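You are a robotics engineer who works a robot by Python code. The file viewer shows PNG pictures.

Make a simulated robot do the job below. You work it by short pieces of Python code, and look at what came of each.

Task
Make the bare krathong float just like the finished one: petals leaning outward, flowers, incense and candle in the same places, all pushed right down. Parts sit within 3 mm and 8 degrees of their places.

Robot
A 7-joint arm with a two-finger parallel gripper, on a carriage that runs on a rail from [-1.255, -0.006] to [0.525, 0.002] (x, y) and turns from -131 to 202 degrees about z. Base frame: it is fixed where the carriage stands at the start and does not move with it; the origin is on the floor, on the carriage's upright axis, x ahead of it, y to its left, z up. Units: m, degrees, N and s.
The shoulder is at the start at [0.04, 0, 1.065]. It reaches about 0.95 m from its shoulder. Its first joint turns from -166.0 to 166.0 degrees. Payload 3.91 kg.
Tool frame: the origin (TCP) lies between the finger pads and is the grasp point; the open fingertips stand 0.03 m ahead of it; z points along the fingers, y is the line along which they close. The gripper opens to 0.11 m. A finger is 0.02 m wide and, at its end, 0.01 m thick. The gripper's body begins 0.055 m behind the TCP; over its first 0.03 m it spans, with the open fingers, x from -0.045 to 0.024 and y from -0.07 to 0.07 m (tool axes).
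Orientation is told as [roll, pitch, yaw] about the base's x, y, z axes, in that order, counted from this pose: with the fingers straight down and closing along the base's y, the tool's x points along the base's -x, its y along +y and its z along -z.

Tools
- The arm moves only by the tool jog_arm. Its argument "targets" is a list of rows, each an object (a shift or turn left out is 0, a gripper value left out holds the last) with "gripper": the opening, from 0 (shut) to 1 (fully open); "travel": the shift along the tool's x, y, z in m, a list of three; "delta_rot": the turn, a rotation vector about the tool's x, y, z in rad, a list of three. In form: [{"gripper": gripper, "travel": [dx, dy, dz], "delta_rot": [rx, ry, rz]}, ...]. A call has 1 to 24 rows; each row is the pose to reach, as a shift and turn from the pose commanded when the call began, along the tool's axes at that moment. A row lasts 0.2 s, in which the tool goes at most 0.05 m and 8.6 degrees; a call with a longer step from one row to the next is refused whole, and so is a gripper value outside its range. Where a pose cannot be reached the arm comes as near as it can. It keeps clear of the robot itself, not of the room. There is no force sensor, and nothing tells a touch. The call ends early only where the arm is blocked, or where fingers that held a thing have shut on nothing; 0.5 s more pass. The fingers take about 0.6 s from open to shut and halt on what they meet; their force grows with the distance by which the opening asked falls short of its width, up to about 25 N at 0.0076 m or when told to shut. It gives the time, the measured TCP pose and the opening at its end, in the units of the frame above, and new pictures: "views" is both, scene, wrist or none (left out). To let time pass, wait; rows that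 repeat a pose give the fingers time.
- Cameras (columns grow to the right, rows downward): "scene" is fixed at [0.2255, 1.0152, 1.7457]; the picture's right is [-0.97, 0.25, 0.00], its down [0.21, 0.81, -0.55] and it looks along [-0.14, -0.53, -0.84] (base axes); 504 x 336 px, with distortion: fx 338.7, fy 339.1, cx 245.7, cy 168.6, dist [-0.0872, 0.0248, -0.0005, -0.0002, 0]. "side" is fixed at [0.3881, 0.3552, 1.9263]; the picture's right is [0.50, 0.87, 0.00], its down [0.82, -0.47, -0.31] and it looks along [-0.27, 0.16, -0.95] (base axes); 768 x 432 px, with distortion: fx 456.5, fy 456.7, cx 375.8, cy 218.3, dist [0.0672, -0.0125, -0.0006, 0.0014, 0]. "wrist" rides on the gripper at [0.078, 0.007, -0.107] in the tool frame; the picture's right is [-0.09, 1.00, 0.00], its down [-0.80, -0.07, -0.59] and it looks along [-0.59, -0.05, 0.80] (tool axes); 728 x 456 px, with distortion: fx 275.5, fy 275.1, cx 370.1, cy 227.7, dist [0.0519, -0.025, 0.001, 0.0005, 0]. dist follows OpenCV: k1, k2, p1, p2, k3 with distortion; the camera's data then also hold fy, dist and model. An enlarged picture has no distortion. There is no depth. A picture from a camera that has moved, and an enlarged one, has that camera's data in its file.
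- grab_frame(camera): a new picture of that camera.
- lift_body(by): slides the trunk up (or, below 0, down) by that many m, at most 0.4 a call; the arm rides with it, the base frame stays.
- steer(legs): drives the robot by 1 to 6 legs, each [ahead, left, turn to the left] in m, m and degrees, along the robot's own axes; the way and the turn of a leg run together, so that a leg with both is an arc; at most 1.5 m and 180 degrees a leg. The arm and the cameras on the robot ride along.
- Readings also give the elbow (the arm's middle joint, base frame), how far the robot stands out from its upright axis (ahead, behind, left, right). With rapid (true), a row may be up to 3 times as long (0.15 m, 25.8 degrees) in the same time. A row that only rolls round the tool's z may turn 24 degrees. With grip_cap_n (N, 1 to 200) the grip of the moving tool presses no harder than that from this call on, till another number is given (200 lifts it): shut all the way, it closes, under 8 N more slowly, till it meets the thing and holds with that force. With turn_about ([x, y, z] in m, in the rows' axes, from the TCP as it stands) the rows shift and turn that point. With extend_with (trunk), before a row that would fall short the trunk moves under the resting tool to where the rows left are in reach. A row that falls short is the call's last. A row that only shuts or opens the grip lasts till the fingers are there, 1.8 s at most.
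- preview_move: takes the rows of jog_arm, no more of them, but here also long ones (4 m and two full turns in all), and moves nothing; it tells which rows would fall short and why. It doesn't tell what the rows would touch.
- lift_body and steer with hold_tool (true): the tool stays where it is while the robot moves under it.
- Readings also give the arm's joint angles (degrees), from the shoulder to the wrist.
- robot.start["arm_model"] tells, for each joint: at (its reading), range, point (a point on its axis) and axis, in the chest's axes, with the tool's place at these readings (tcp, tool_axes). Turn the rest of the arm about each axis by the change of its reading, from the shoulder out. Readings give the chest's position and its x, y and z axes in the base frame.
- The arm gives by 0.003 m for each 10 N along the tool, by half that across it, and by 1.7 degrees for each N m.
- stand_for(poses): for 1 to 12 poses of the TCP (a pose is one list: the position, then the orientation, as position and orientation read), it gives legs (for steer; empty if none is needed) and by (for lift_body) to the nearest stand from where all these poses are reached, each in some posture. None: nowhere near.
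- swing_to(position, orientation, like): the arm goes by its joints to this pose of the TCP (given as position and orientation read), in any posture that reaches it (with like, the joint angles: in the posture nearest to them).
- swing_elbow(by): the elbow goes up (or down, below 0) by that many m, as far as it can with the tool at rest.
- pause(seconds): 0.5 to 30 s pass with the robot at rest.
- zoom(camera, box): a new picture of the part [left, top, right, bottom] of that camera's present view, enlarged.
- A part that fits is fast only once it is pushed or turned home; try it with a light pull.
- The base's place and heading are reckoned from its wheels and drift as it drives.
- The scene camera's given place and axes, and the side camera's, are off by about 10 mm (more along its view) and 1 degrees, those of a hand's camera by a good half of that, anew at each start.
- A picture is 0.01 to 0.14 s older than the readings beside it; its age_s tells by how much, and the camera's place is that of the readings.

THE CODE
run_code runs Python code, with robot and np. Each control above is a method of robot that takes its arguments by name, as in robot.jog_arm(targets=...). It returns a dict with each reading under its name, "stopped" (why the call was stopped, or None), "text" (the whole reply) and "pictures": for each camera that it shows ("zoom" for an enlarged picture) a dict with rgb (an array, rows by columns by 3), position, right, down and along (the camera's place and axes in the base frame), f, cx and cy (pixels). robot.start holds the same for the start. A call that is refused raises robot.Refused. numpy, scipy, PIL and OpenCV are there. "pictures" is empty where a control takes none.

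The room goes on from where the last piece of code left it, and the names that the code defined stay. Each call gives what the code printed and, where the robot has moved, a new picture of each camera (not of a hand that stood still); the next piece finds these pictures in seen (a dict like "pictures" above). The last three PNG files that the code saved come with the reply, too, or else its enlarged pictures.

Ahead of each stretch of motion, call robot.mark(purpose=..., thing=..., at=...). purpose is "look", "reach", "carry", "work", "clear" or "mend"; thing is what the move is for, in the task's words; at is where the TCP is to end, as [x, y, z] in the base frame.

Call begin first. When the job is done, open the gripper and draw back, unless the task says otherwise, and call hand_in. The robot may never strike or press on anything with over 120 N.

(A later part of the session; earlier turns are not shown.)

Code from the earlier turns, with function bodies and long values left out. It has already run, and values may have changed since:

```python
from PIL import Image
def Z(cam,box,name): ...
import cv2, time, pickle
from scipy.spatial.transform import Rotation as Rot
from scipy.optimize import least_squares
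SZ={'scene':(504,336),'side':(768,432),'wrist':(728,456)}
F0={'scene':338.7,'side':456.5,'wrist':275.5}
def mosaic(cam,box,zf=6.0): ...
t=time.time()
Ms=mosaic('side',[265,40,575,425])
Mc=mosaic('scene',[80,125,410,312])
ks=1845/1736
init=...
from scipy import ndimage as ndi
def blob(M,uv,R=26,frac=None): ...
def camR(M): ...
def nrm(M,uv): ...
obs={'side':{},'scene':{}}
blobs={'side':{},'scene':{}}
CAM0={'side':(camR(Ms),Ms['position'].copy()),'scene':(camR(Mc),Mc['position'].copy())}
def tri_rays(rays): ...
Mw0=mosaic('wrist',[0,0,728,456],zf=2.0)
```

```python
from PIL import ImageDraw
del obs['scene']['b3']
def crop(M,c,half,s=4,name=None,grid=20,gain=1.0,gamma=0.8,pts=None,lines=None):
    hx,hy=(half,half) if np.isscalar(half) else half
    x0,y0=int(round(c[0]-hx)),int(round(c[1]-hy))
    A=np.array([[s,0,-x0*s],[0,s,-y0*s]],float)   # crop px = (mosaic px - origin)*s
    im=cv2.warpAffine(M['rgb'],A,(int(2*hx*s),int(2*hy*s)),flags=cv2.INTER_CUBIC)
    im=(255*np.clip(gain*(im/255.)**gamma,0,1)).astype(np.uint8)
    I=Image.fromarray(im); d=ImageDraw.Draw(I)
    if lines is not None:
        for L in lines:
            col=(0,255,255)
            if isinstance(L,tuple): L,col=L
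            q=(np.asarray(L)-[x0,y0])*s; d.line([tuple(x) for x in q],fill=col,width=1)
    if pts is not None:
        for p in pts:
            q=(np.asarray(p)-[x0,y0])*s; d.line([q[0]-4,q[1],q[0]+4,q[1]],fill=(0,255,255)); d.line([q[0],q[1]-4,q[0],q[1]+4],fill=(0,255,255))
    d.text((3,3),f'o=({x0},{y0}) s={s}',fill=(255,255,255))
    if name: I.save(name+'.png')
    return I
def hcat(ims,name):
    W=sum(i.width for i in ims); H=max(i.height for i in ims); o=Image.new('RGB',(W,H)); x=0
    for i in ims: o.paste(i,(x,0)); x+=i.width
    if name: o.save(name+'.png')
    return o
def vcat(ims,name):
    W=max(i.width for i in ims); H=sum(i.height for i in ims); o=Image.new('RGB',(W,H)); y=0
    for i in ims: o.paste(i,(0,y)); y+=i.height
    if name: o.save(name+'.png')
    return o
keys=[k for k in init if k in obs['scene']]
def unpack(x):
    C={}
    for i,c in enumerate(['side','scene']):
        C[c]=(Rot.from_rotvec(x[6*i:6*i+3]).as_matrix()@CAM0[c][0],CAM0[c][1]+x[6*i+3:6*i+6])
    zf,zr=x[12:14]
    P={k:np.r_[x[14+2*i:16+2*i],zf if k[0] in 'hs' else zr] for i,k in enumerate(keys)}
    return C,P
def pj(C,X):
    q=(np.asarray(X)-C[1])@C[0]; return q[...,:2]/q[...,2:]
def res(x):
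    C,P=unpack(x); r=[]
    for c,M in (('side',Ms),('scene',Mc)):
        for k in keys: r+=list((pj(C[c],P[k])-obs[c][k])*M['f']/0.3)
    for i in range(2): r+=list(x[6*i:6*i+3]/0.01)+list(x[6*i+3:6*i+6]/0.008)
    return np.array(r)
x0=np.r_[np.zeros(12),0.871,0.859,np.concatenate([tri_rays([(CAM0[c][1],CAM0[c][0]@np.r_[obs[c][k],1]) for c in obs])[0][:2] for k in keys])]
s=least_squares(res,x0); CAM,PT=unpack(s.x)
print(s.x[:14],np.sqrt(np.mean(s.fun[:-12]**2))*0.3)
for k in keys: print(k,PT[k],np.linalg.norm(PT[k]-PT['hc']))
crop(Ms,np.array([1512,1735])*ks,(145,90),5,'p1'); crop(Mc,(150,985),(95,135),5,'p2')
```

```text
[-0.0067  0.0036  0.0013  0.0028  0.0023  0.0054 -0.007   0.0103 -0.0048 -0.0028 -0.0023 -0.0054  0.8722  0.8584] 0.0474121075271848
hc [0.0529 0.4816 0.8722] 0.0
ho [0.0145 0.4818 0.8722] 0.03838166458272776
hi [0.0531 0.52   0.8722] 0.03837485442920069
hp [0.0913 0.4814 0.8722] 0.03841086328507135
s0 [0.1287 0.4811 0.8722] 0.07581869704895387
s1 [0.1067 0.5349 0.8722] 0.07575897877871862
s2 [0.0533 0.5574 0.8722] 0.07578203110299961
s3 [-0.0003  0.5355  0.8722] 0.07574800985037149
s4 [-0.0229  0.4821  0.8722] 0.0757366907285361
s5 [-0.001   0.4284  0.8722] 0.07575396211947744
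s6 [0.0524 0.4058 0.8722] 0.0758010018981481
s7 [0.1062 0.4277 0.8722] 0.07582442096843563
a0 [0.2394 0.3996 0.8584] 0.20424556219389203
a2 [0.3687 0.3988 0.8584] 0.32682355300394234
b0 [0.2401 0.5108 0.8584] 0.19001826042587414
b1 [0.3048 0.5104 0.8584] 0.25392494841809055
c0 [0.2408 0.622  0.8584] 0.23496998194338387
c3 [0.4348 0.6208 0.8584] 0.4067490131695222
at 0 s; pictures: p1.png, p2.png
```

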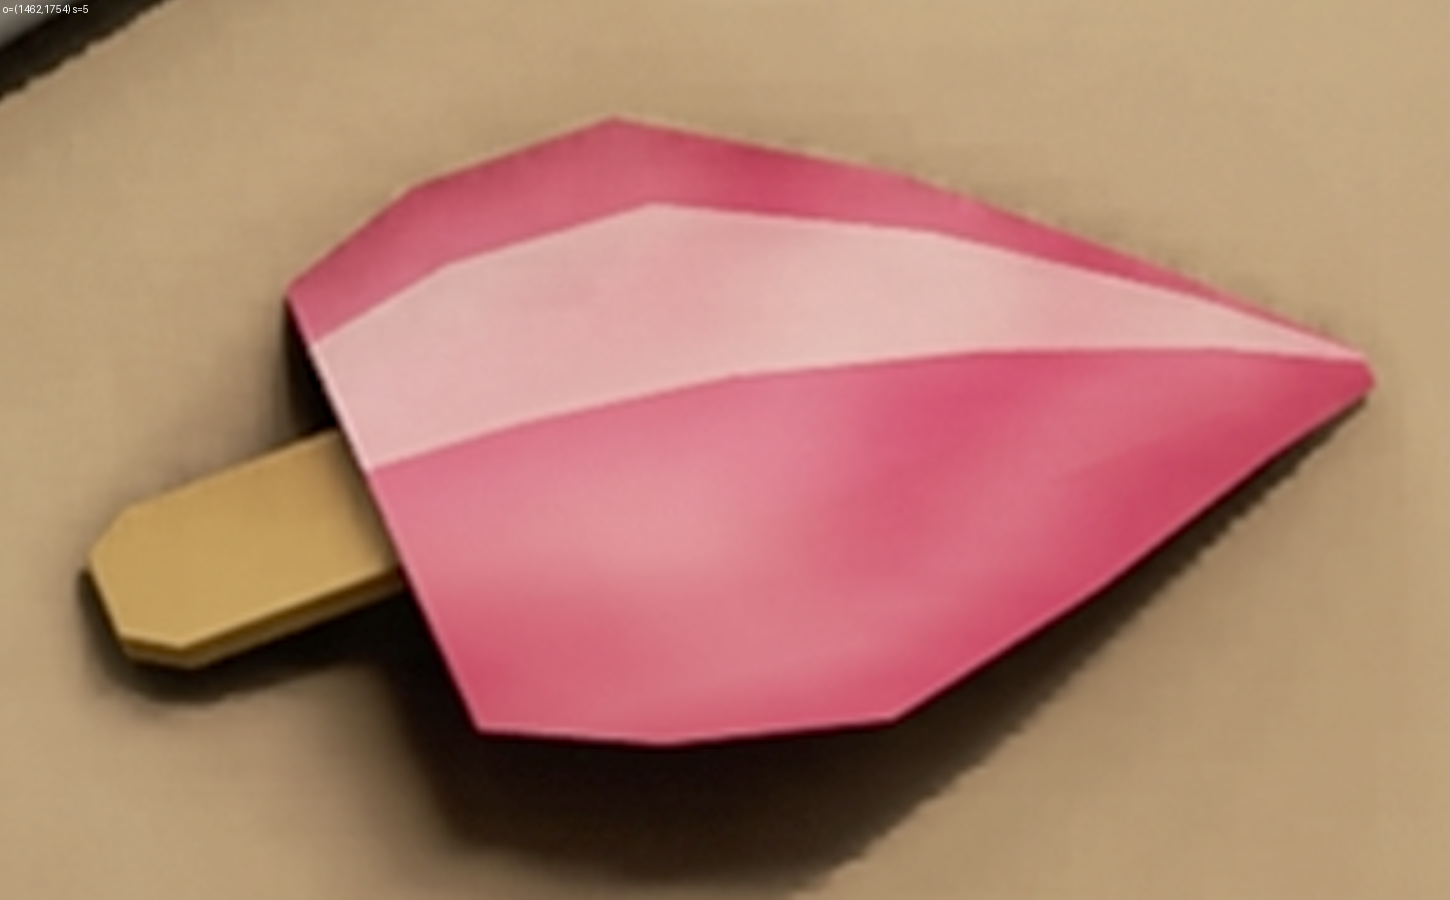

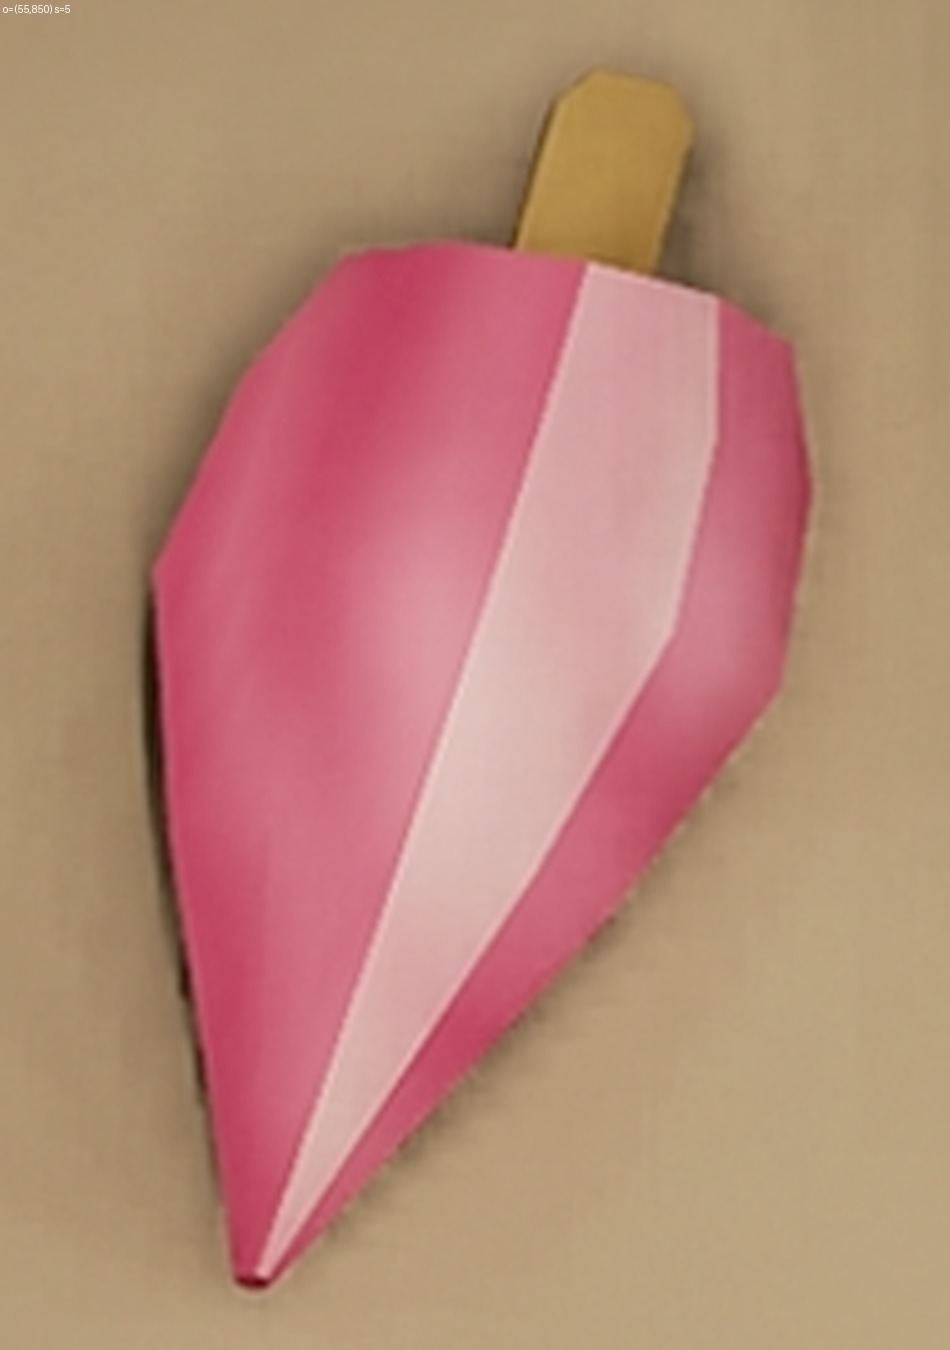

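```python
def T2(a,b,oa=(0,0),ob=(0,0),sa=1,sb=None,MS=None,MC=None):
    sb=sb or sa; MS=MS or Ms; MC=MC or Mc
    a=np.array(a)/sa+oa; b=np.array(b)/sb+ob
    return tri_rays([(CAM['side'][1],CAM['side'][0]@np.r_[nrm(MS,a),1]),(CAM['scene'][1],CAM['scene'][0]@np.r_[nrm(MC,b),1])])
S={'EA':[(287,295),(415,187),(615,118),(905,177),(1180,278),(1365,355)],'SA':[(312,347),(445,268),(655,203),(935,231),(1200,297),(1362,355)],
'SB':[(371,471),(520,425),(740,376),(990,351),(1220,348),(1365,360)],'EB':[(478,730),(665,745),(895,720),(1110,585),(1270,468),(1375,385)],'peg':[(130,506),(88,560),(123,638),(185,647)]}
C_={'EA':[(793,343),(812,490),(780,690),(605,922),(410,1130),(272,1280)],'SA':[(718,298),(716,440),(674,635),(535,872),(385,1095),(266,1275)],
'SB':[(589,262),(552,395),(492,585),(410,840),(322,1080),(256,1273)],'EB':[(345,256),(245,378),(155,570),(172,835),(205,1080),(236,1278)],'peg':[(694,130),(675,88),(597,68),(555,100)]}
V={}
for k in S:
    rr=[T2(a,b,(1462,1754),(55,850),5) for a,b in zip(S[k],C_[k])]
    V[k]=np.array([r[0] for r in rr]); print(k,np.round([r[1][0]*1000 for r in rr],2))
o=(V['EA'][0]+V['EB'][0])/2
ey=(V['EA'][:3]-V['EB'][:3]).sum(0); ey/=np.linalg.norm(ey)
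ex=o-(V['SA'][0]+V['SB'][0])/2; ex-=ex@ey*ey; ex/=np.linalg.norm(ex); ez=np.cross(ex,ey)
print(o,ex,ey,ez)
for k in V: print(k); print(np.round((V[k]-o)@np.c_[ex,ey,ez]*1000,1), V[k][:,2])
# standing tips
for n,a,b in [('g1',(1200,1248),(618,708)),('g2',(1291,1390),(462,744)),('p',(1052,1531),(437,513))]:
    print(n,T2(np.array(a)*ks,b))
for n,a,b in [('t',(31,935),(1240,57)),('t',(794,540),(1493,693)),('t',(1483,1591),(275,991)),('t',(644,2104),(241,249))]:
    print(n,T2(np.array(a)*ks,b))
hcat([crop(Mc,(456,500),(70,40),7),crop(Mc,(1650,447),(65,50),7)],'p1')
hcat([crop(Mc,(625,690),(70,45),7),crop(Ms,np.array([438,490])*ks,(70,50),7)],'p2')
hcat([crop(Ms,np.array([985,1580])*ks,(90,85),5),crop(Ms,np.array([1135,1305])*ks,(90,85),5)],'p3')
```

```text
EA [0.46 0.18 0.22 0.16 0.41 0.49]
SA [0.2  0.03 0.16 0.37 0.96 0.26]
SB [0.35 0.23 0.46 0.5  0.6  0.13]
EB [0.09 0.25 0.26 0.48 0.45 0.18]
peg [0.25 0.19 0.27 0.15]
[0.5214 0.6619 0.8298] [ 0.512   0.1075 -0.8523] [-0.8365  0.2882 -0.4661] [0.1955 0.9515 0.2375]
EA
[[ 0.1 19.1 -0.1]
 [ 0.9 24.3 12.5]
 [ 4.9 26.4 29.1]
 [13.3 18.2 48.1]
 [22.6  8.  64.5]
 [30.4  1.1 75.5]] [0.8208 0.8207 0.8202 0.8214 0.8222 0.8212]
SA
[[-5.3 11.6 -0.1]
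 [-3.4 14.9 11.9]
 [-0.4 16.1 28.7]
 [ 7.7 10.8 47.7]
 [17.9  4.4 64.5]
 [29.8  0.7 75.3]] [0.8288 0.8285 0.8295 0.8295 0.8278 0.822 ]
SB
[[-7.  -0.   0.1]
 [-5.3  0.3 11.9]
 [-2.6 -0.1 28.7]
 [ 7.   0.  47.4]
 [17.3 -0.6 64.2]
 [29.4 -0.1 75.3]] [0.8357 0.837  0.8388 0.8351 0.8306 0.8227]
EB
[[ -0.1 -19.1   0.1]
 [  1.1 -24.1  12.4]
 [  4.8 -26.2  29. ]
 [ 11.6 -18.3  48.4]
 [ 21.   -9.3  64.1]
 [ 31.   -1.4  75.3]] [0.8388 0.843  0.8448 0.8399 0.8315 0.8219]
peg
[[ -1.4   6.  -17.5]
 [  0.1   3.6 -22. ]
 [ -0.6  -3.4 -21.9]
 [ -1.1  -6.  -17.8]] [0.824  0.8228 0.8266 0.8293]
g1 (array([0.3057, 0.6605, 0.9286]), [np.float64(0.00033169717502969424), np.float64(0.00033169717502979566)])
g2 (array([0.3704, 0.6599, 0.9282]), [np.float64(0.00023477999434265616), np.float64(0.00023477999434264247)])
p (array([0.37  , 0.5499, 0.9286]), [np.float64(0.00014388235821021536), np.float64(0.0001438823582101237)])
t (array([-0.0888,  0.3114,  0.8291]), [np.float64(0.0007352797816097843), np.float64(0.0007352797816098452)])
t (array([-0.0853,  0.7139,  0.8327]), [np.float64(0.0003026730856103021), np.float64(0.0003026730856103948)])
t (array([0.4773, 0.7102, 0.8325]), [np.float64(0.0005364858028560536), np.float64(0.0005364858028558195)])
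t (array([0.4752, 0.3087, 0.8316]), [np.float64(2.8381862217431253e-05), np.float64(2.838186221741125e-05)])
at 0 s; pictures: p1.png, p2.png, p3.png
```

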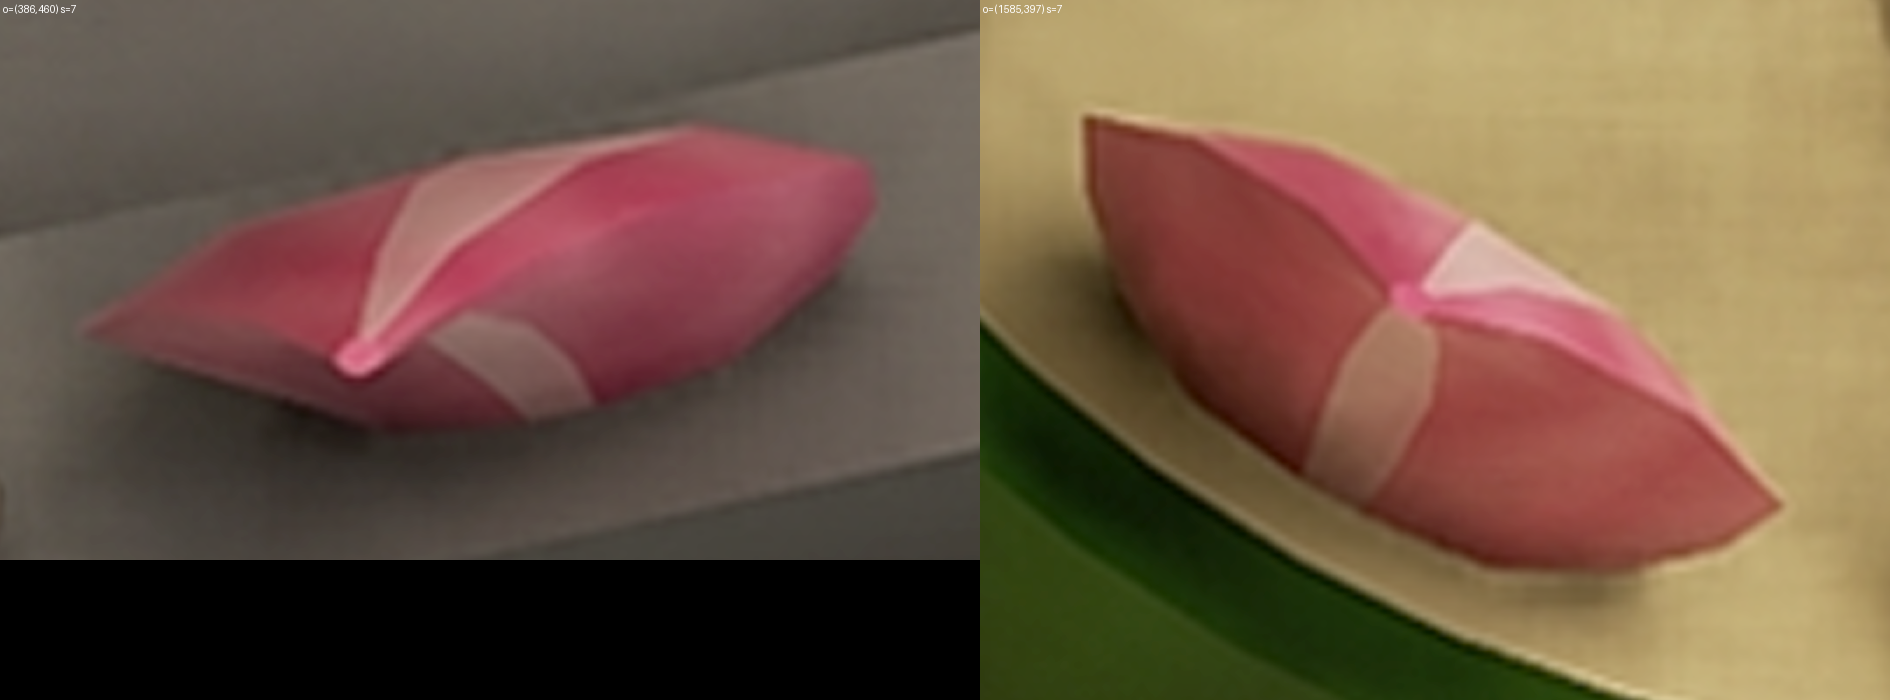

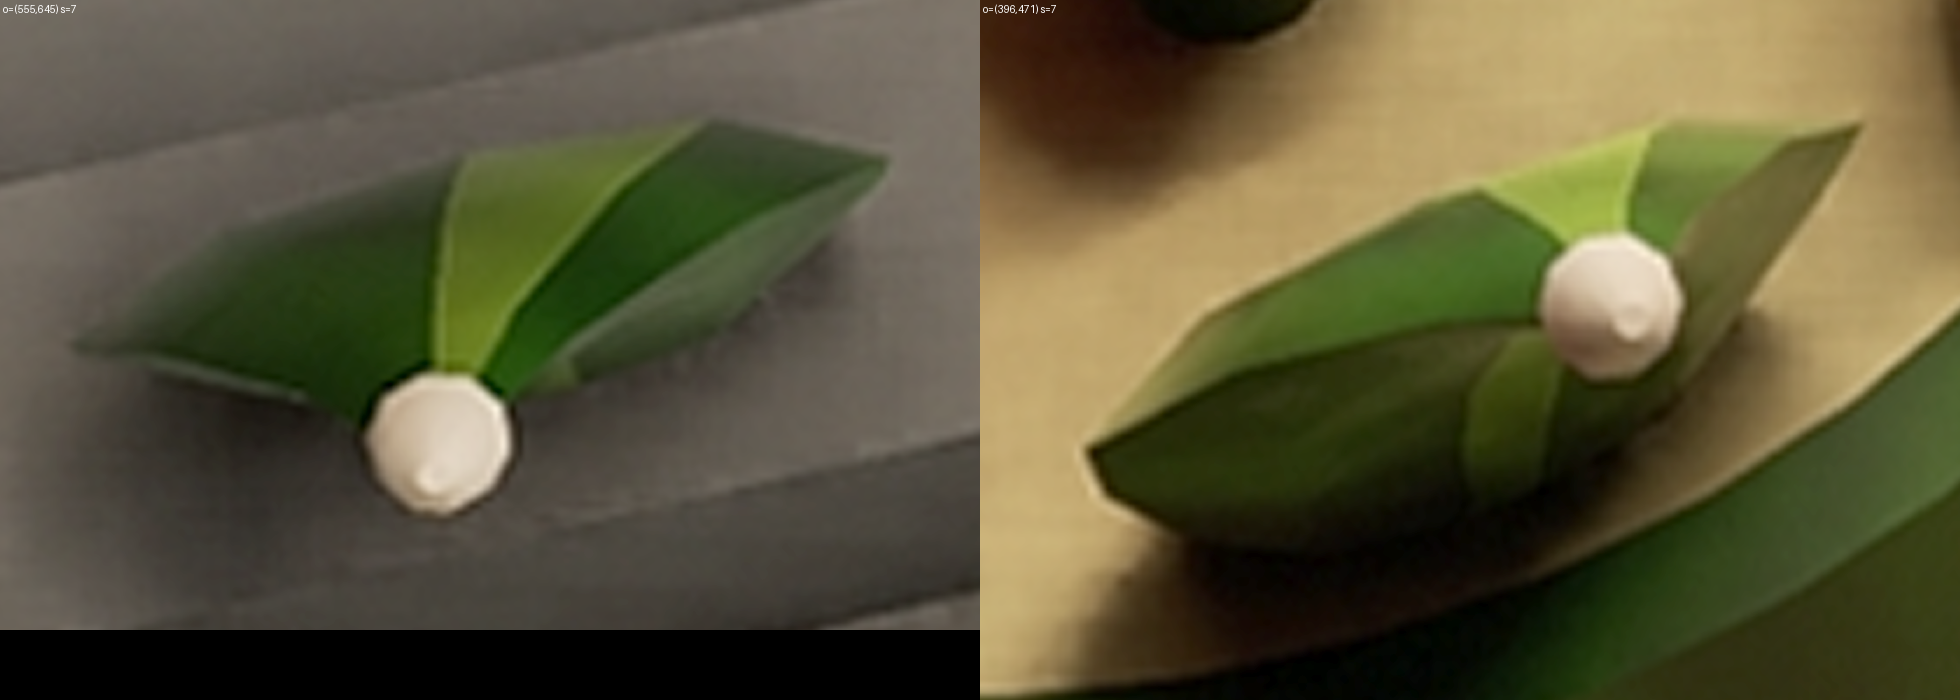

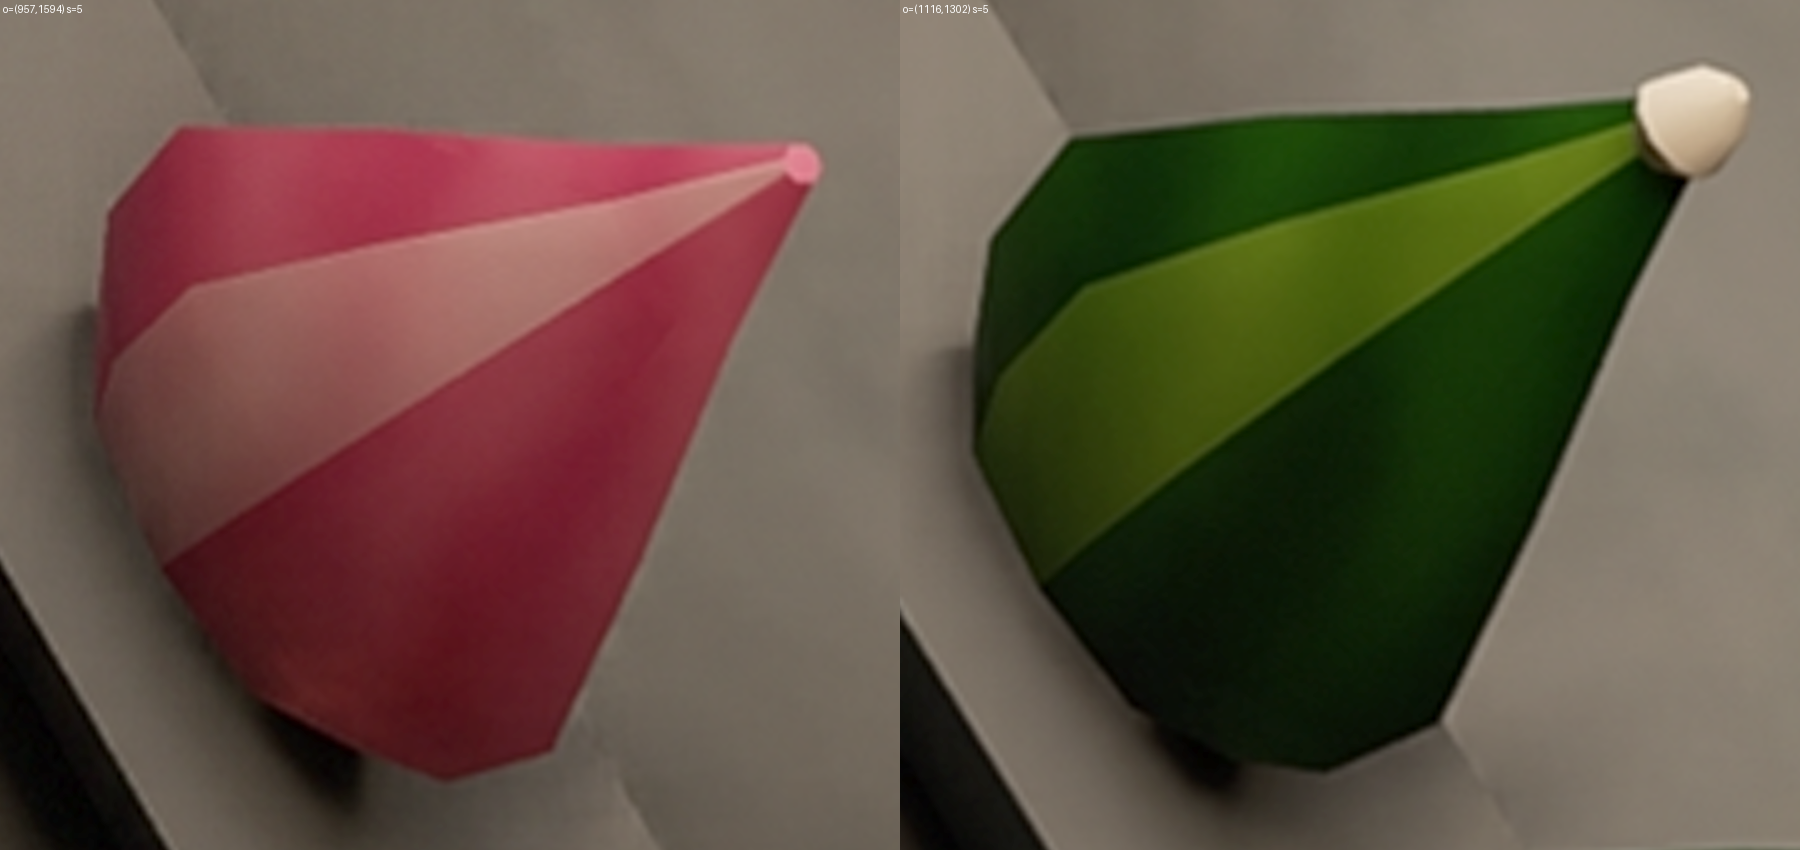

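```python
tips={'g0':((458,484),(1526,307)),'p1':((592,356),(1646,440)),'g2':((582,195),(1838,477)),'p3':((447,86),(1975,390)),'g4':((262,97),(1967,242)),'p5':((127,212),(1841,122)),'g6':((127,379),(1669,94)),'p7':((297,490),(1540,163))}
TP={k:T2(np.array(a)*ks,b)[0] for k,(a,b) in tips.items()}
cf=np.mean([TP[k] for k in ['g0','g2','g4','g6']],0); print(cf)
for k,v in TP.items(): d=v-cf; print(k,v,np.hypot(*d[:2]),np.degrees(np.arctan2(d[1],d[0])))
for n,a,b in [('wick',(355,273),(1758,259)),('inc',(430,214),(1798,306)),('pur',(400,403),(1648,333)),('ora',(334,271),(1798,310)),
 ('wick_r',(800,1893),(268,254)),('inc_r',(624,1571),(535,175)),('ora_head',(617,1840),(410,257)),('ora_tip',(561,1722),(514,254)),('pur_head',(528,1645),(572,236)),('pur_tip',(490,1531),(669,240))]:
    X,e=T2(np.array(a)*ks,b); print(n,X,X-cf,round(e[0],4))
hcat([crop(Ms,np.array([705,1580])*ks,(110,110),4),crop(Mc,(570,357),(90,110),4)],'p1')
hcat([crop(Ms,np.array([935,1130])*ks,(180,130),3),crop(Mc,(900,650),(120,155),3)],'p2')
hcat([crop(Ms,np.array([1100,1755])*ks,(115,110),4),crop(Mc,(300,607),(110,110),4)],'p3')
```

```text
[-0.2503  0.578   0.9311]
g0 [-0.1395  0.569   0.9308] 0.11115963628053782 -4.607637820650456
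p1 [-0.1643  0.6507  0.9333] 0.11272673622495043 40.20945511260666
g2 [-0.241   0.6889  0.9312] 0.11131014324470109 85.19271435168271
p3 [-0.323   0.6637  0.9322] 0.11239290774487037 130.30429548367076
g4 [-0.3616  0.5872  0.9312] 0.11160266576731587 175.28077451672158
p5 [-0.3361  0.5053  0.9321] 0.11239202267923774 -139.70161037192807
g6 [-0.2592  0.4668  0.9313] 0.11152683513461682 -94.57940417115513
p7 [-0.1662  0.504   0.9486] 0.11208230646330486 -41.32084108012716
wick [-0.2506  0.5777  0.9424] [-0.0003 -0.0003  0.0113] 0.0011
inc [-0.2469  0.6161  0.9615] [0.0035 0.0381 0.0304] 0.0001
pur [-0.2118  0.575   0.8885] [ 0.0386 -0.003  -0.0426] 0.0004
ora [-0.2894  0.5814  0.8893] [-0.0391  0.0035 -0.0419] 0.0001
wick_r [0.4334 0.398  0.9389] [ 0.6838 -0.18    0.0078] 0.0004
inc_r [0.3034 0.3987 0.9594] [ 0.5538 -0.1793  0.0283] 0.0006
ora_head [0.3844 0.3487 0.8483] [ 0.6347 -0.2292 -0.0828] 0.0001
ora_tip [0.3327 0.3515 0.8362] [ 0.5831 -0.2265 -0.0949] 0.0001
pur_head [0.3002 0.3547 0.8462] [ 0.5505 -0.2232 -0.0849] 0.0
pur_tip [0.2508 0.3635 0.8371] [ 0.5012 -0.2145 -0.094 ] 0.0001
at 0 s; pictures: p1.png, p2.png, p3.png
```

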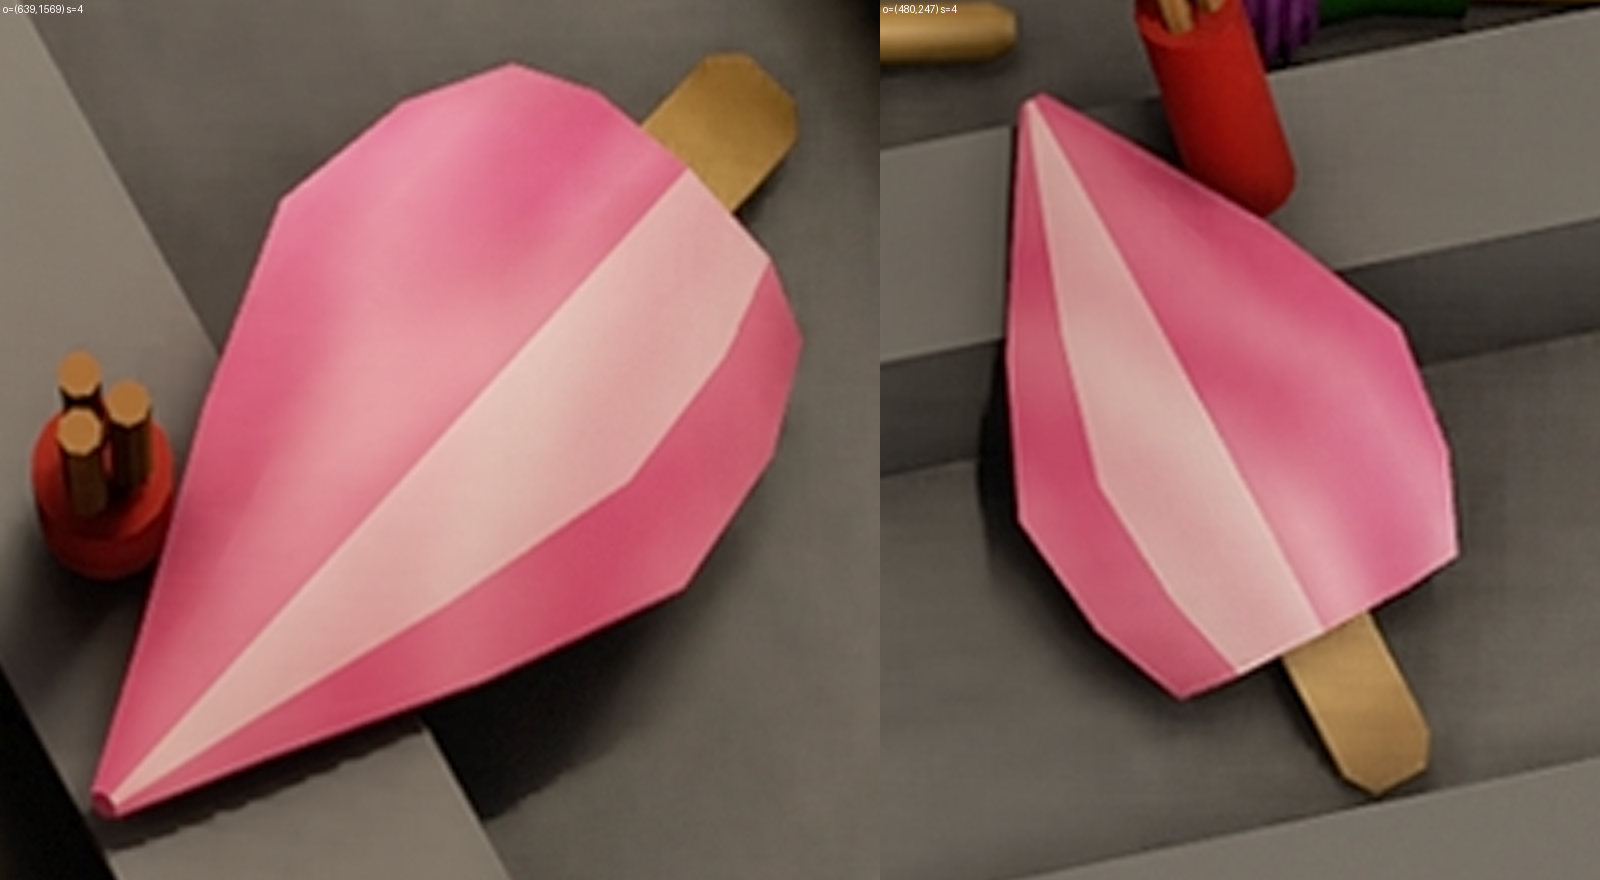

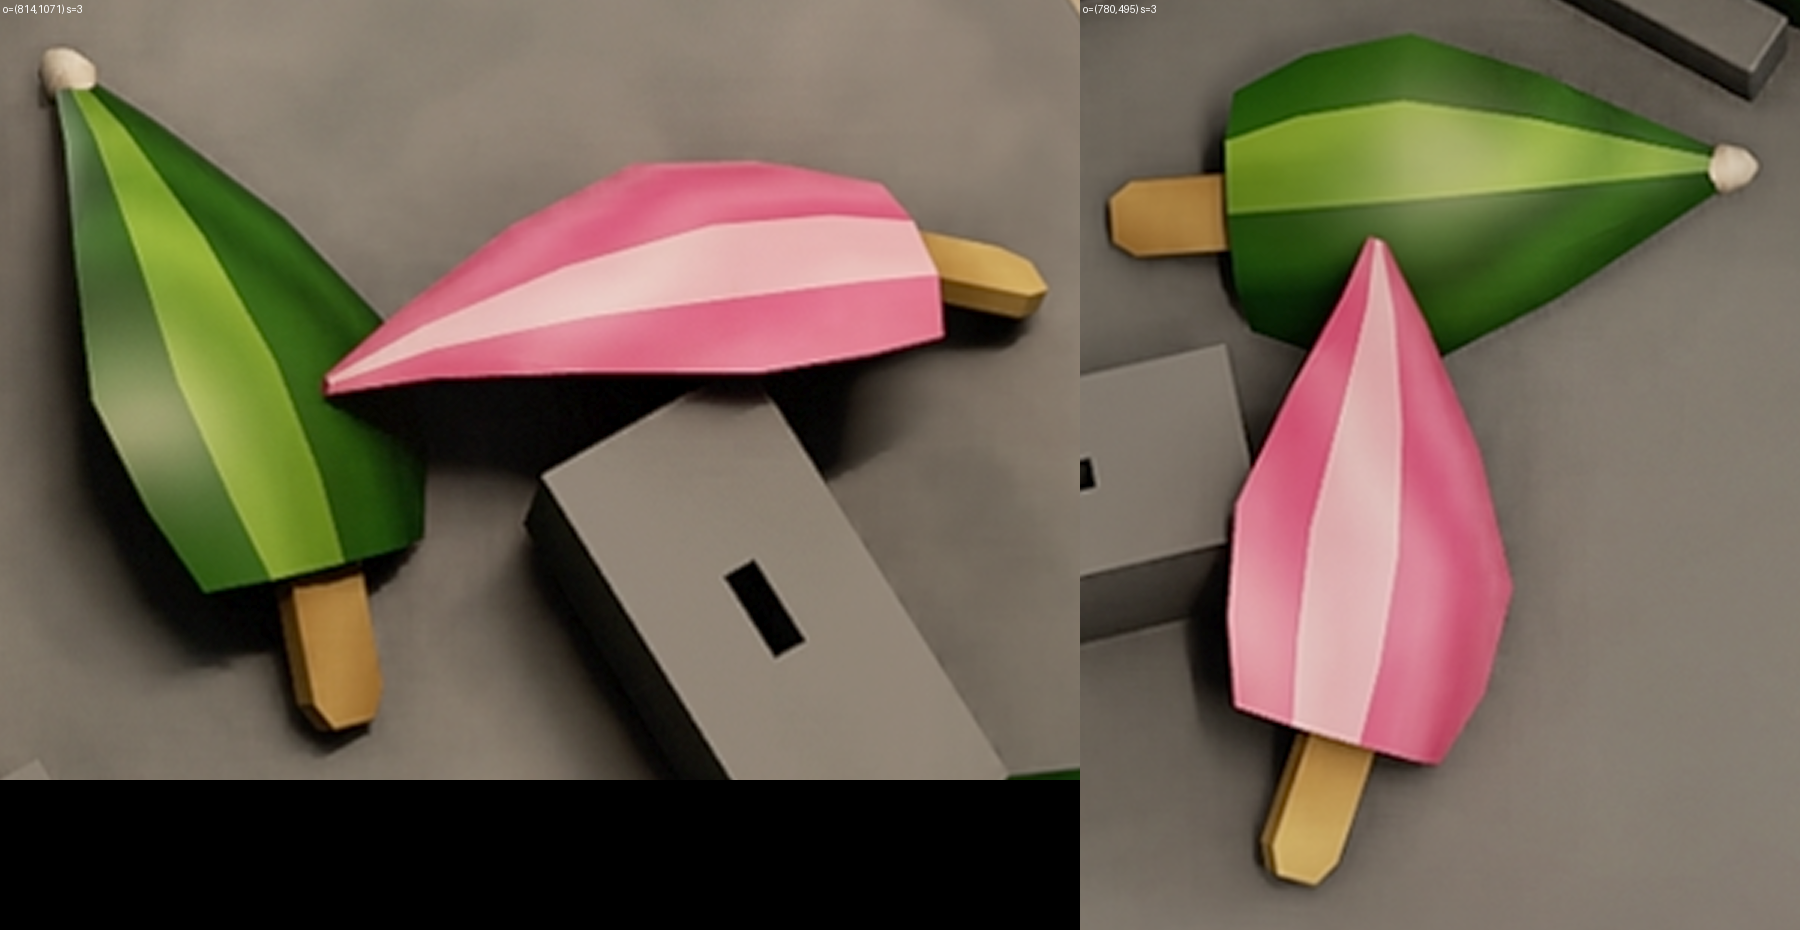

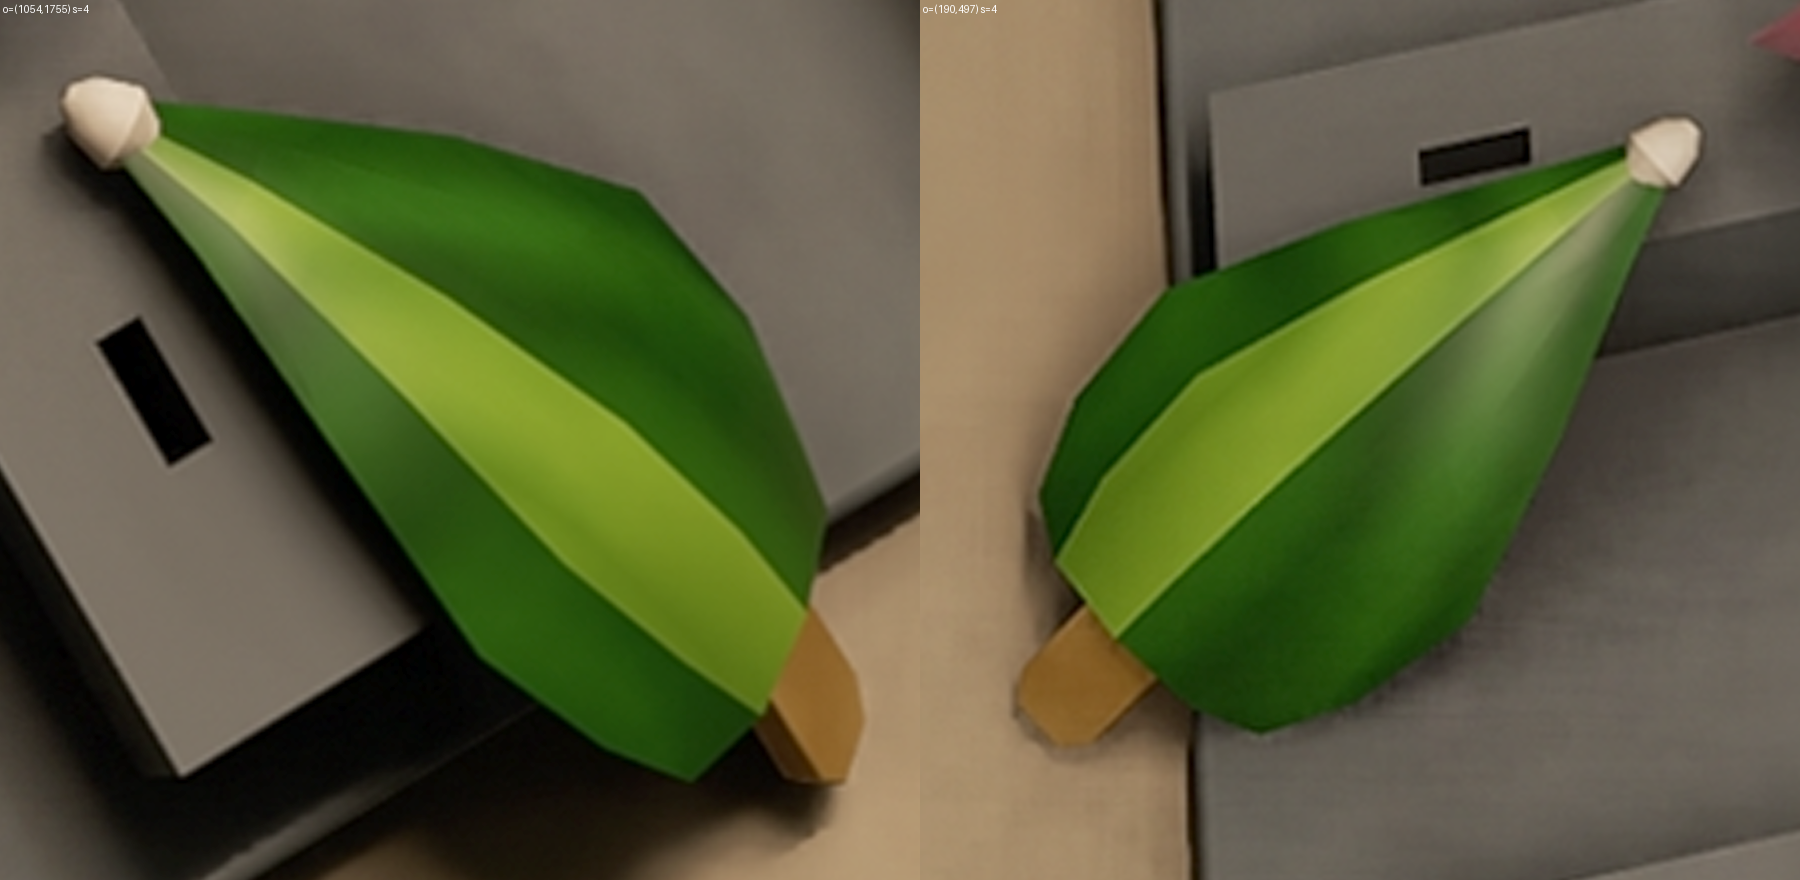

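```python
def RZ(a): return Rot.from_euler('z',a,degrees=True).as_matrix()
def RY(a): return Rot.from_euler('y',a,degrees=True).as_matrix()
def RX(a): return Rot.from_euler('x',a,degrees=True).as_matrix()
def TT(R=np.eye(3),t=(0,0,0)):
    T=np.eye(4); T[:3,:3]=R; T[:3,3]=t; return T
def ap(T,X): return np.asarray(X)@T[:3,:3].T+T[:3,3]
inv=np.linalg.inv
def dT(x): return TT(Rot.from_rotvec(x[:3]).as_matrix(),x[3:6])
# petal params (mm): z(5), c(6), w(6), din(6), dout(6), rin, rout, pegT, pegW, pegL, chamferH, tipW, tipT
pp0=np.r_[[12,28.5,47,63,73.5],[0,1.8,6.7,15.5,26,36],[19.1,24.2,26.3,18.2,8.6,1.4],[7.1,7,7.4,5.5,4.2,1.2],[7,9,11,8,4.5,1.2],0.72,0.7,2.2,6,22,4.3,3.5,1.0]
def petal_V(p):
    z=np.r_[0,p[0:5]]; c=p[5:11]; w=p[11:17]; di=p[17:23]; do=p[23:29]; ri,ro,pt,pw,pl,ch,tw,tt=p[29:37]
    V=[]
    for i in range(6):
        ys=np.array([1,.6,0,-.6,-1,-.6,-.2,.2,.6])*w[i]
        xs=c[i]+np.array([0,-ri*di[i],-di[i],-ri*di[i],0,ro*do[i],do[i],do[i],ro*do[i]])
        V+=list(np.c_[xs,ys,np.full(9,z[i])])
    for (a,b,zz) in ((tt,tw,-pl),(pt,pw,-pl+ch),(pt,pw,0)):
        V+=[(a,b,zz),(-a,b,zz),(-a,-b,zz),(a,-b,zz)]
    return np.array(V)/1000
def loft_faces(o,n,m,col):
    F=[];Cc=[]
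    for i in range(m-1):
        for j in range(n):
            F.append([o+i*n+j,o+i*n+(j+1)%n,o+(i+1)*n+(j+1)%n,o+(i+1)*n+j]); Cc.append(col(j))
    F.append([o+j for j in range(n)][::-1]); Cc.append(col(-1))
    F.append([o+(m-1)*n+j for j in range(n)]); Cc.append(col(-1))
    return F,Cc
class Mesh:
    def __init__(s,V,F,Cc):
        s.V=V; s.F=F; s.C=np.array(Cc)
        E={}
        for fi,f in enumerate(F):
            for a,b in zip(f,f[1:]+f[:1]): E.setdefault((min(a,b),max(a,b)),[]).append(fi)
        s.E=np.array([list(k)+v for k,v in E.items() if len(v)==2])
        s.tri=np.array([[f[0],f[i],f[i+1]] for f in F for i in range(1,len(f)-1)])
    def normals(s,V):
        return np.array([np.cross(V[f],np.roll(V[f],-1,0)).sum(0) for f in s.F]),np.array([V[f].mean(0) for f in s.F])
F1,C1=loft_faces(0,9,6,lambda j:1 if j in(1,6) else 0); F2,C2=loft_faces(54,4,3,lambda j:2)
PET=Mesh(petal_V(pp0),F1+F2,C1+C2)
def occluded(o,X,tris,eps=0.0012):
    d=X-o; L=np.linalg.norm(d,axis=1); d=d/L[:,None]
    a=tris[:,0]; e1=tris[:,1]-a; e2=tris[:,2]-a
    h=np.cross(d[:,None,:],e2[None]); det=(h*e1[None]).sum(2); det[np.abs(det)<1e-14]=1e-14
    sv=o-a; u=(h*sv[None]).sum(2)/det; q=np.cross(sv,e1); v=(d@q.T)/det; t=(q*e2).sum(1)[None]/det
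    return ((u>1e-3)&(v>1e-3)&(u+v<1-1e-3)&(t>0)&(t<L[:,None]-eps)).any(1)
def vpose(M):
    if 'T' in M: return M['T']
    return TT(*CAM[M['cam']])
def proj(M,X):
    T=vpose(M); q=(np.asarray(X)-T[:3,3])@T[:3,:3]; return q[...,:2]/q[...,2:]*M['f']+[M['cx'],M['cy']]
def feat(M):
    if 'lab' not in M:
        im=cv2.GaussianBlur((M['rgb']/255.).astype(np.float32)**0.75,(0,0),0.7)
        M['lab']=cv2.cvtColor(im,cv2.COLOR_RGB2Lab)*np.array([0.6,1,1],np.float32)
    return M['lab']
def samples(M,mesh,T,step=4,occ=None,V=None):
    Vw=ap(T,mesh.V if V is None else V); o=vpose(M)[:3,3]
    N,Cn=mesh.normals(Vw); fr=((o-Cn)*N).sum(1)>0
    E=mesh.E; sel=(fr[E[:,2]]!=fr[E[:,3]])|(fr[E[:,2]]&fr[E[:,3]]&(mesh.C[E[:,2]]!=mesh.C[E[:,3]]))
    uv=proj(M,Vw); A=[];B=[];W=[];Nn=[]
    for a,b,_,_ in E[sel]:
        d=uv[b]-uv[a]; L=np.linalg.norm(d); n=int(L/step)
        if L<3: continue
        n=min(max(n,1),40)
        for t in (np.arange(n)+.5)/n: A.append(a);B.append(b);W.append(t);Nn.append([-d[1]/L,d[0]/L])
    A,B,W,Nn=map(np.array,(A,B,W,Nn)); X=Vw[A]*(1-W[:,None])+Vw[B]*W[:,None]
    tris=Vw[mesh.tri]
    if occ is not None: tris=np.concatenate([tris,occ])
    ok=~occluded(o,X,tris); u=proj(M,X); h,w=M['rgb'].shape[:2]
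    ok&=(u[:,0]>12)&(u[:,0]<w-12)&(u[:,1]>12)&(u[:,1]<h-12)
    return A[ok],B[ok],W[ok],Nn[ok],u[ok]
def search(M,u,Nn,R,thr=1.5):
    L=feat(M); ts=np.arange(-R-1,R+1.01,0.5)
    P=(u[:,None,:]+ts[None,:,None]*Nn[:,None,:]).astype(np.float32); Tn=(np.c_[-Nn[:,1],Nn[:,0]][:,None,:]).astype(np.float32)
    pr=sum(cv2.remap(L,(P+k*Tn)[...,0],(P+k*Tn)[...,1],cv2.INTER_LINEAR) for k in(-1,0,1))/3
    g=np.linalg.norm(pr[:,2:]-pr[:,:-2],axis=2); t2=ts[1:-1]
    pk=np.zeros_like(g,bool); pk[:,1:-1]=(g[:,1:-1]>=g[:,:-2])&(g[:,1:-1]>g[:,2:])
    sc=np.sqrt(g)*pk*np.exp(-0.5*(t2/(0.8*R))**2)[None]; j=sc.argmax(1).clip(1,len(t2)-2); i=np.arange(len(u))
    g0,g1,g2=g[i,j-1],g[i,j],g[i,j+1]; den=g0-2*g1+g2; den[np.abs(den)<1e-9]=-1e-9
    t=t2[j]+0.5*np.clip(0.5*(g0-g2)/den,-1,1)
    return u+t[:,None]*Nn,(g1>thr)&pk[i,j]
def corr(M,mesh,T,R,occ=None,V=None,step=4):
    A,B,W,Nn,u=samples(M,mesh,T,step,occ,V)
    if len(u)==0: return A,B,W,Nn,u
    q,ok=search(M,u,Nn,R); return A[ok],B[ok],W[ok],Nn[ok],q[ok]
def eres(M,Vw,c):
    A,B,W,Nn,q=c
    if len(A)==0: return np.zeros(0)
    return ((proj(M,Vw[A]*(1-W[:,None])+Vw[B]*W[:,None])-q)*Nn).sum(1)
def fit(views,mesh,T,Rs=(8,5,3,2,2),occ=None,verbose=True,prior=None):
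    for R in Rs:
        cs=[corr(M,mesh,T,R*M.get('k',1),occ,step=4*M.get('k',1)) for M in views]
        f=lambda x: np.concatenate([eres(M,ap(T@dT(x),mesh.V),c)/M.get('k',1) for M,c in zip(views,cs)]+[x[:3]*2,x[3:]*50])
        s=least_squares(f,np.zeros(6),loss='cauchy',f_scale=max(0.5,R/4),x_scale=[.01]*3+[.0005]*3); T=T@dT(s.x)
    if verbose: print('  fit',[(M['cam'],len(c[0]),round(float(np.median(np.abs(eres(M,ap(T,mesh.V),c)))),2) if len(c[0]) else None) for M,c in zip(views,cs)])
    return T
def kabsch(A,B):
    A=np.array(A);B=np.array(B); r,_=Rot.align_vectors(B-B.mean(0),A-A.mean(0)); R=r.as_matrix(); return TT(R,B.mean(0)-R@A.mean(0))
idx=[1,2,19,47] # SA0, SB0, SA2, tip
def init_pose(a,b,oa,ob,s,dx):
    return kabsch(PET.V[idx],[T2(p,np.array(q)-[dx,0],oa,ob,s)[0] for p,q in zip(a,b)])
OB={}
OB['P1']=kabsch(PET.V[idx],[V['SA'][0],V['SB'][0],V['SA'][2],V['SB'][5]])
OB['P2']=init_pose([(770,262),(688,170),(630,482),(112,798)],[(1237,673),(1324,630),(1100,483),(1032,100)],(639,1569),(480,247),4,880)
OB['P3']=init_pose([(912,220),(939,274),(708,226),(330,385)],[(1293,722),(1360,743),(1310,525),(1377,240)],(814,1071),(780,495),3,1080)
OB['G3']=init_pose([(272,579),(344,560),(180,385),(68,70)],[(1225,141),(1229,213),(1405,100),(1732,167)],(814,1071),(780,495),3,1080)
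OB['G4']=init_pose([(762,715),(808,607),(565,560),(110,122)],[(1057,563),(1117,640),(1197,377),(1665,152)],(1054,1755),(190,497),4,920)
OB['P0']=TT(RZ(89.6)@RY(3),[0.3695,0.510,0.8584]); OB['G1']=TT(RZ(89.6)@RY(3),[0.3055,0.6216,0.8584]); OB['G2']=TT(RZ(89.6)@RY(3),[0.3701,0.6212,0.8584])
for i in range(8): OB['F%d'%i]=TT(RZ(-4.7+45*i),[-0.2503,0.578,0.8595])@TT(t=[0.0758,0,0])
for k in OB:
    print(k,end=''); OB[k]=fit([Ms,Mc],PET,OB[k],Rs=(4,3,2))
def show(M,mesh,T,half=None,s=None,occ=None,size=560,extra=None):
    A,B,W,Nn,u=samples(M,mesh,T,3*M.get('k',1),occ); uv=proj(M,ap(T,mesh.V)); c=(uv.max(0)+uv.min(0))/2
    half=half or int((uv.max(0)-uv.min(0)).max()/2*1.15+5); s=s or size/2/half
    I=crop(M,c,half,s); d=ImageDraw.Draw(I); o=np.round(c-half)
    for q in (u-o)*s: d.ellipse([q[0]-.7,q[1]-.7,q[0]+.7,q[1]+.7],fill=(0,255,255))
    if extra is not None:
        for q in (proj(M,extra)-o)*s: d.ellipse([q[0]-1,q[1]-1,q[0]+1,q[1]+1],fill=(255,0,0))
    return I
vcat([hcat([show(M,PET,OB[k],size=480) for k in ['P1','G3','G1','P0']],None) for M in (Ms,Mc)],'p1')
```

```text
P1  fit [('side', 256, 0.29), ('scene', 254, 0.23)]
P2  fit [('side', 254, 0.23), ('scene', 188, 0.2)]
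P3  fit [('side', 93, 0.36), ('scene', 61, 0.42)]
G3  fit [('side', 213, 0.27), ('scene', 191, 0.11)]
G4  fit [('side', 245, 0.25), ('scene', 208, 0.13)]
P0  fit [('side', 176, 0.17), ('scene', 83, 0.52)]
G1  fit [('side', 175, 0.33), ('scene', 82, 0.54)]
G2  fit [('side', 177, 0.33), ('scene', 77, 0.62)]
F0  fit [('side', 73, 0.43), ('scene', 79, 0.55)]
F1  fit [('side', 85, 0.53), ('scene', 70, 0.3)]
F2  fit [('side', 151, 0.38), ('scene', 72, 0.73)]
F3  fit [('side', 194, 0.22), ('scene', 117, 0.54)]
F4  fit [('side', 183, 0.18), ('scene', 164, 0.38)]
F5  fit [('side', 174, 0.26), ('scene', 174, 0.11)]
F6  fit [('side', 119, 0.45), ('scene', 159, 0.17)]
F7  fit [('side', 106, 0.6), ('scene', 133, 0.43)]
at 0 s; pictures: p1.png
```

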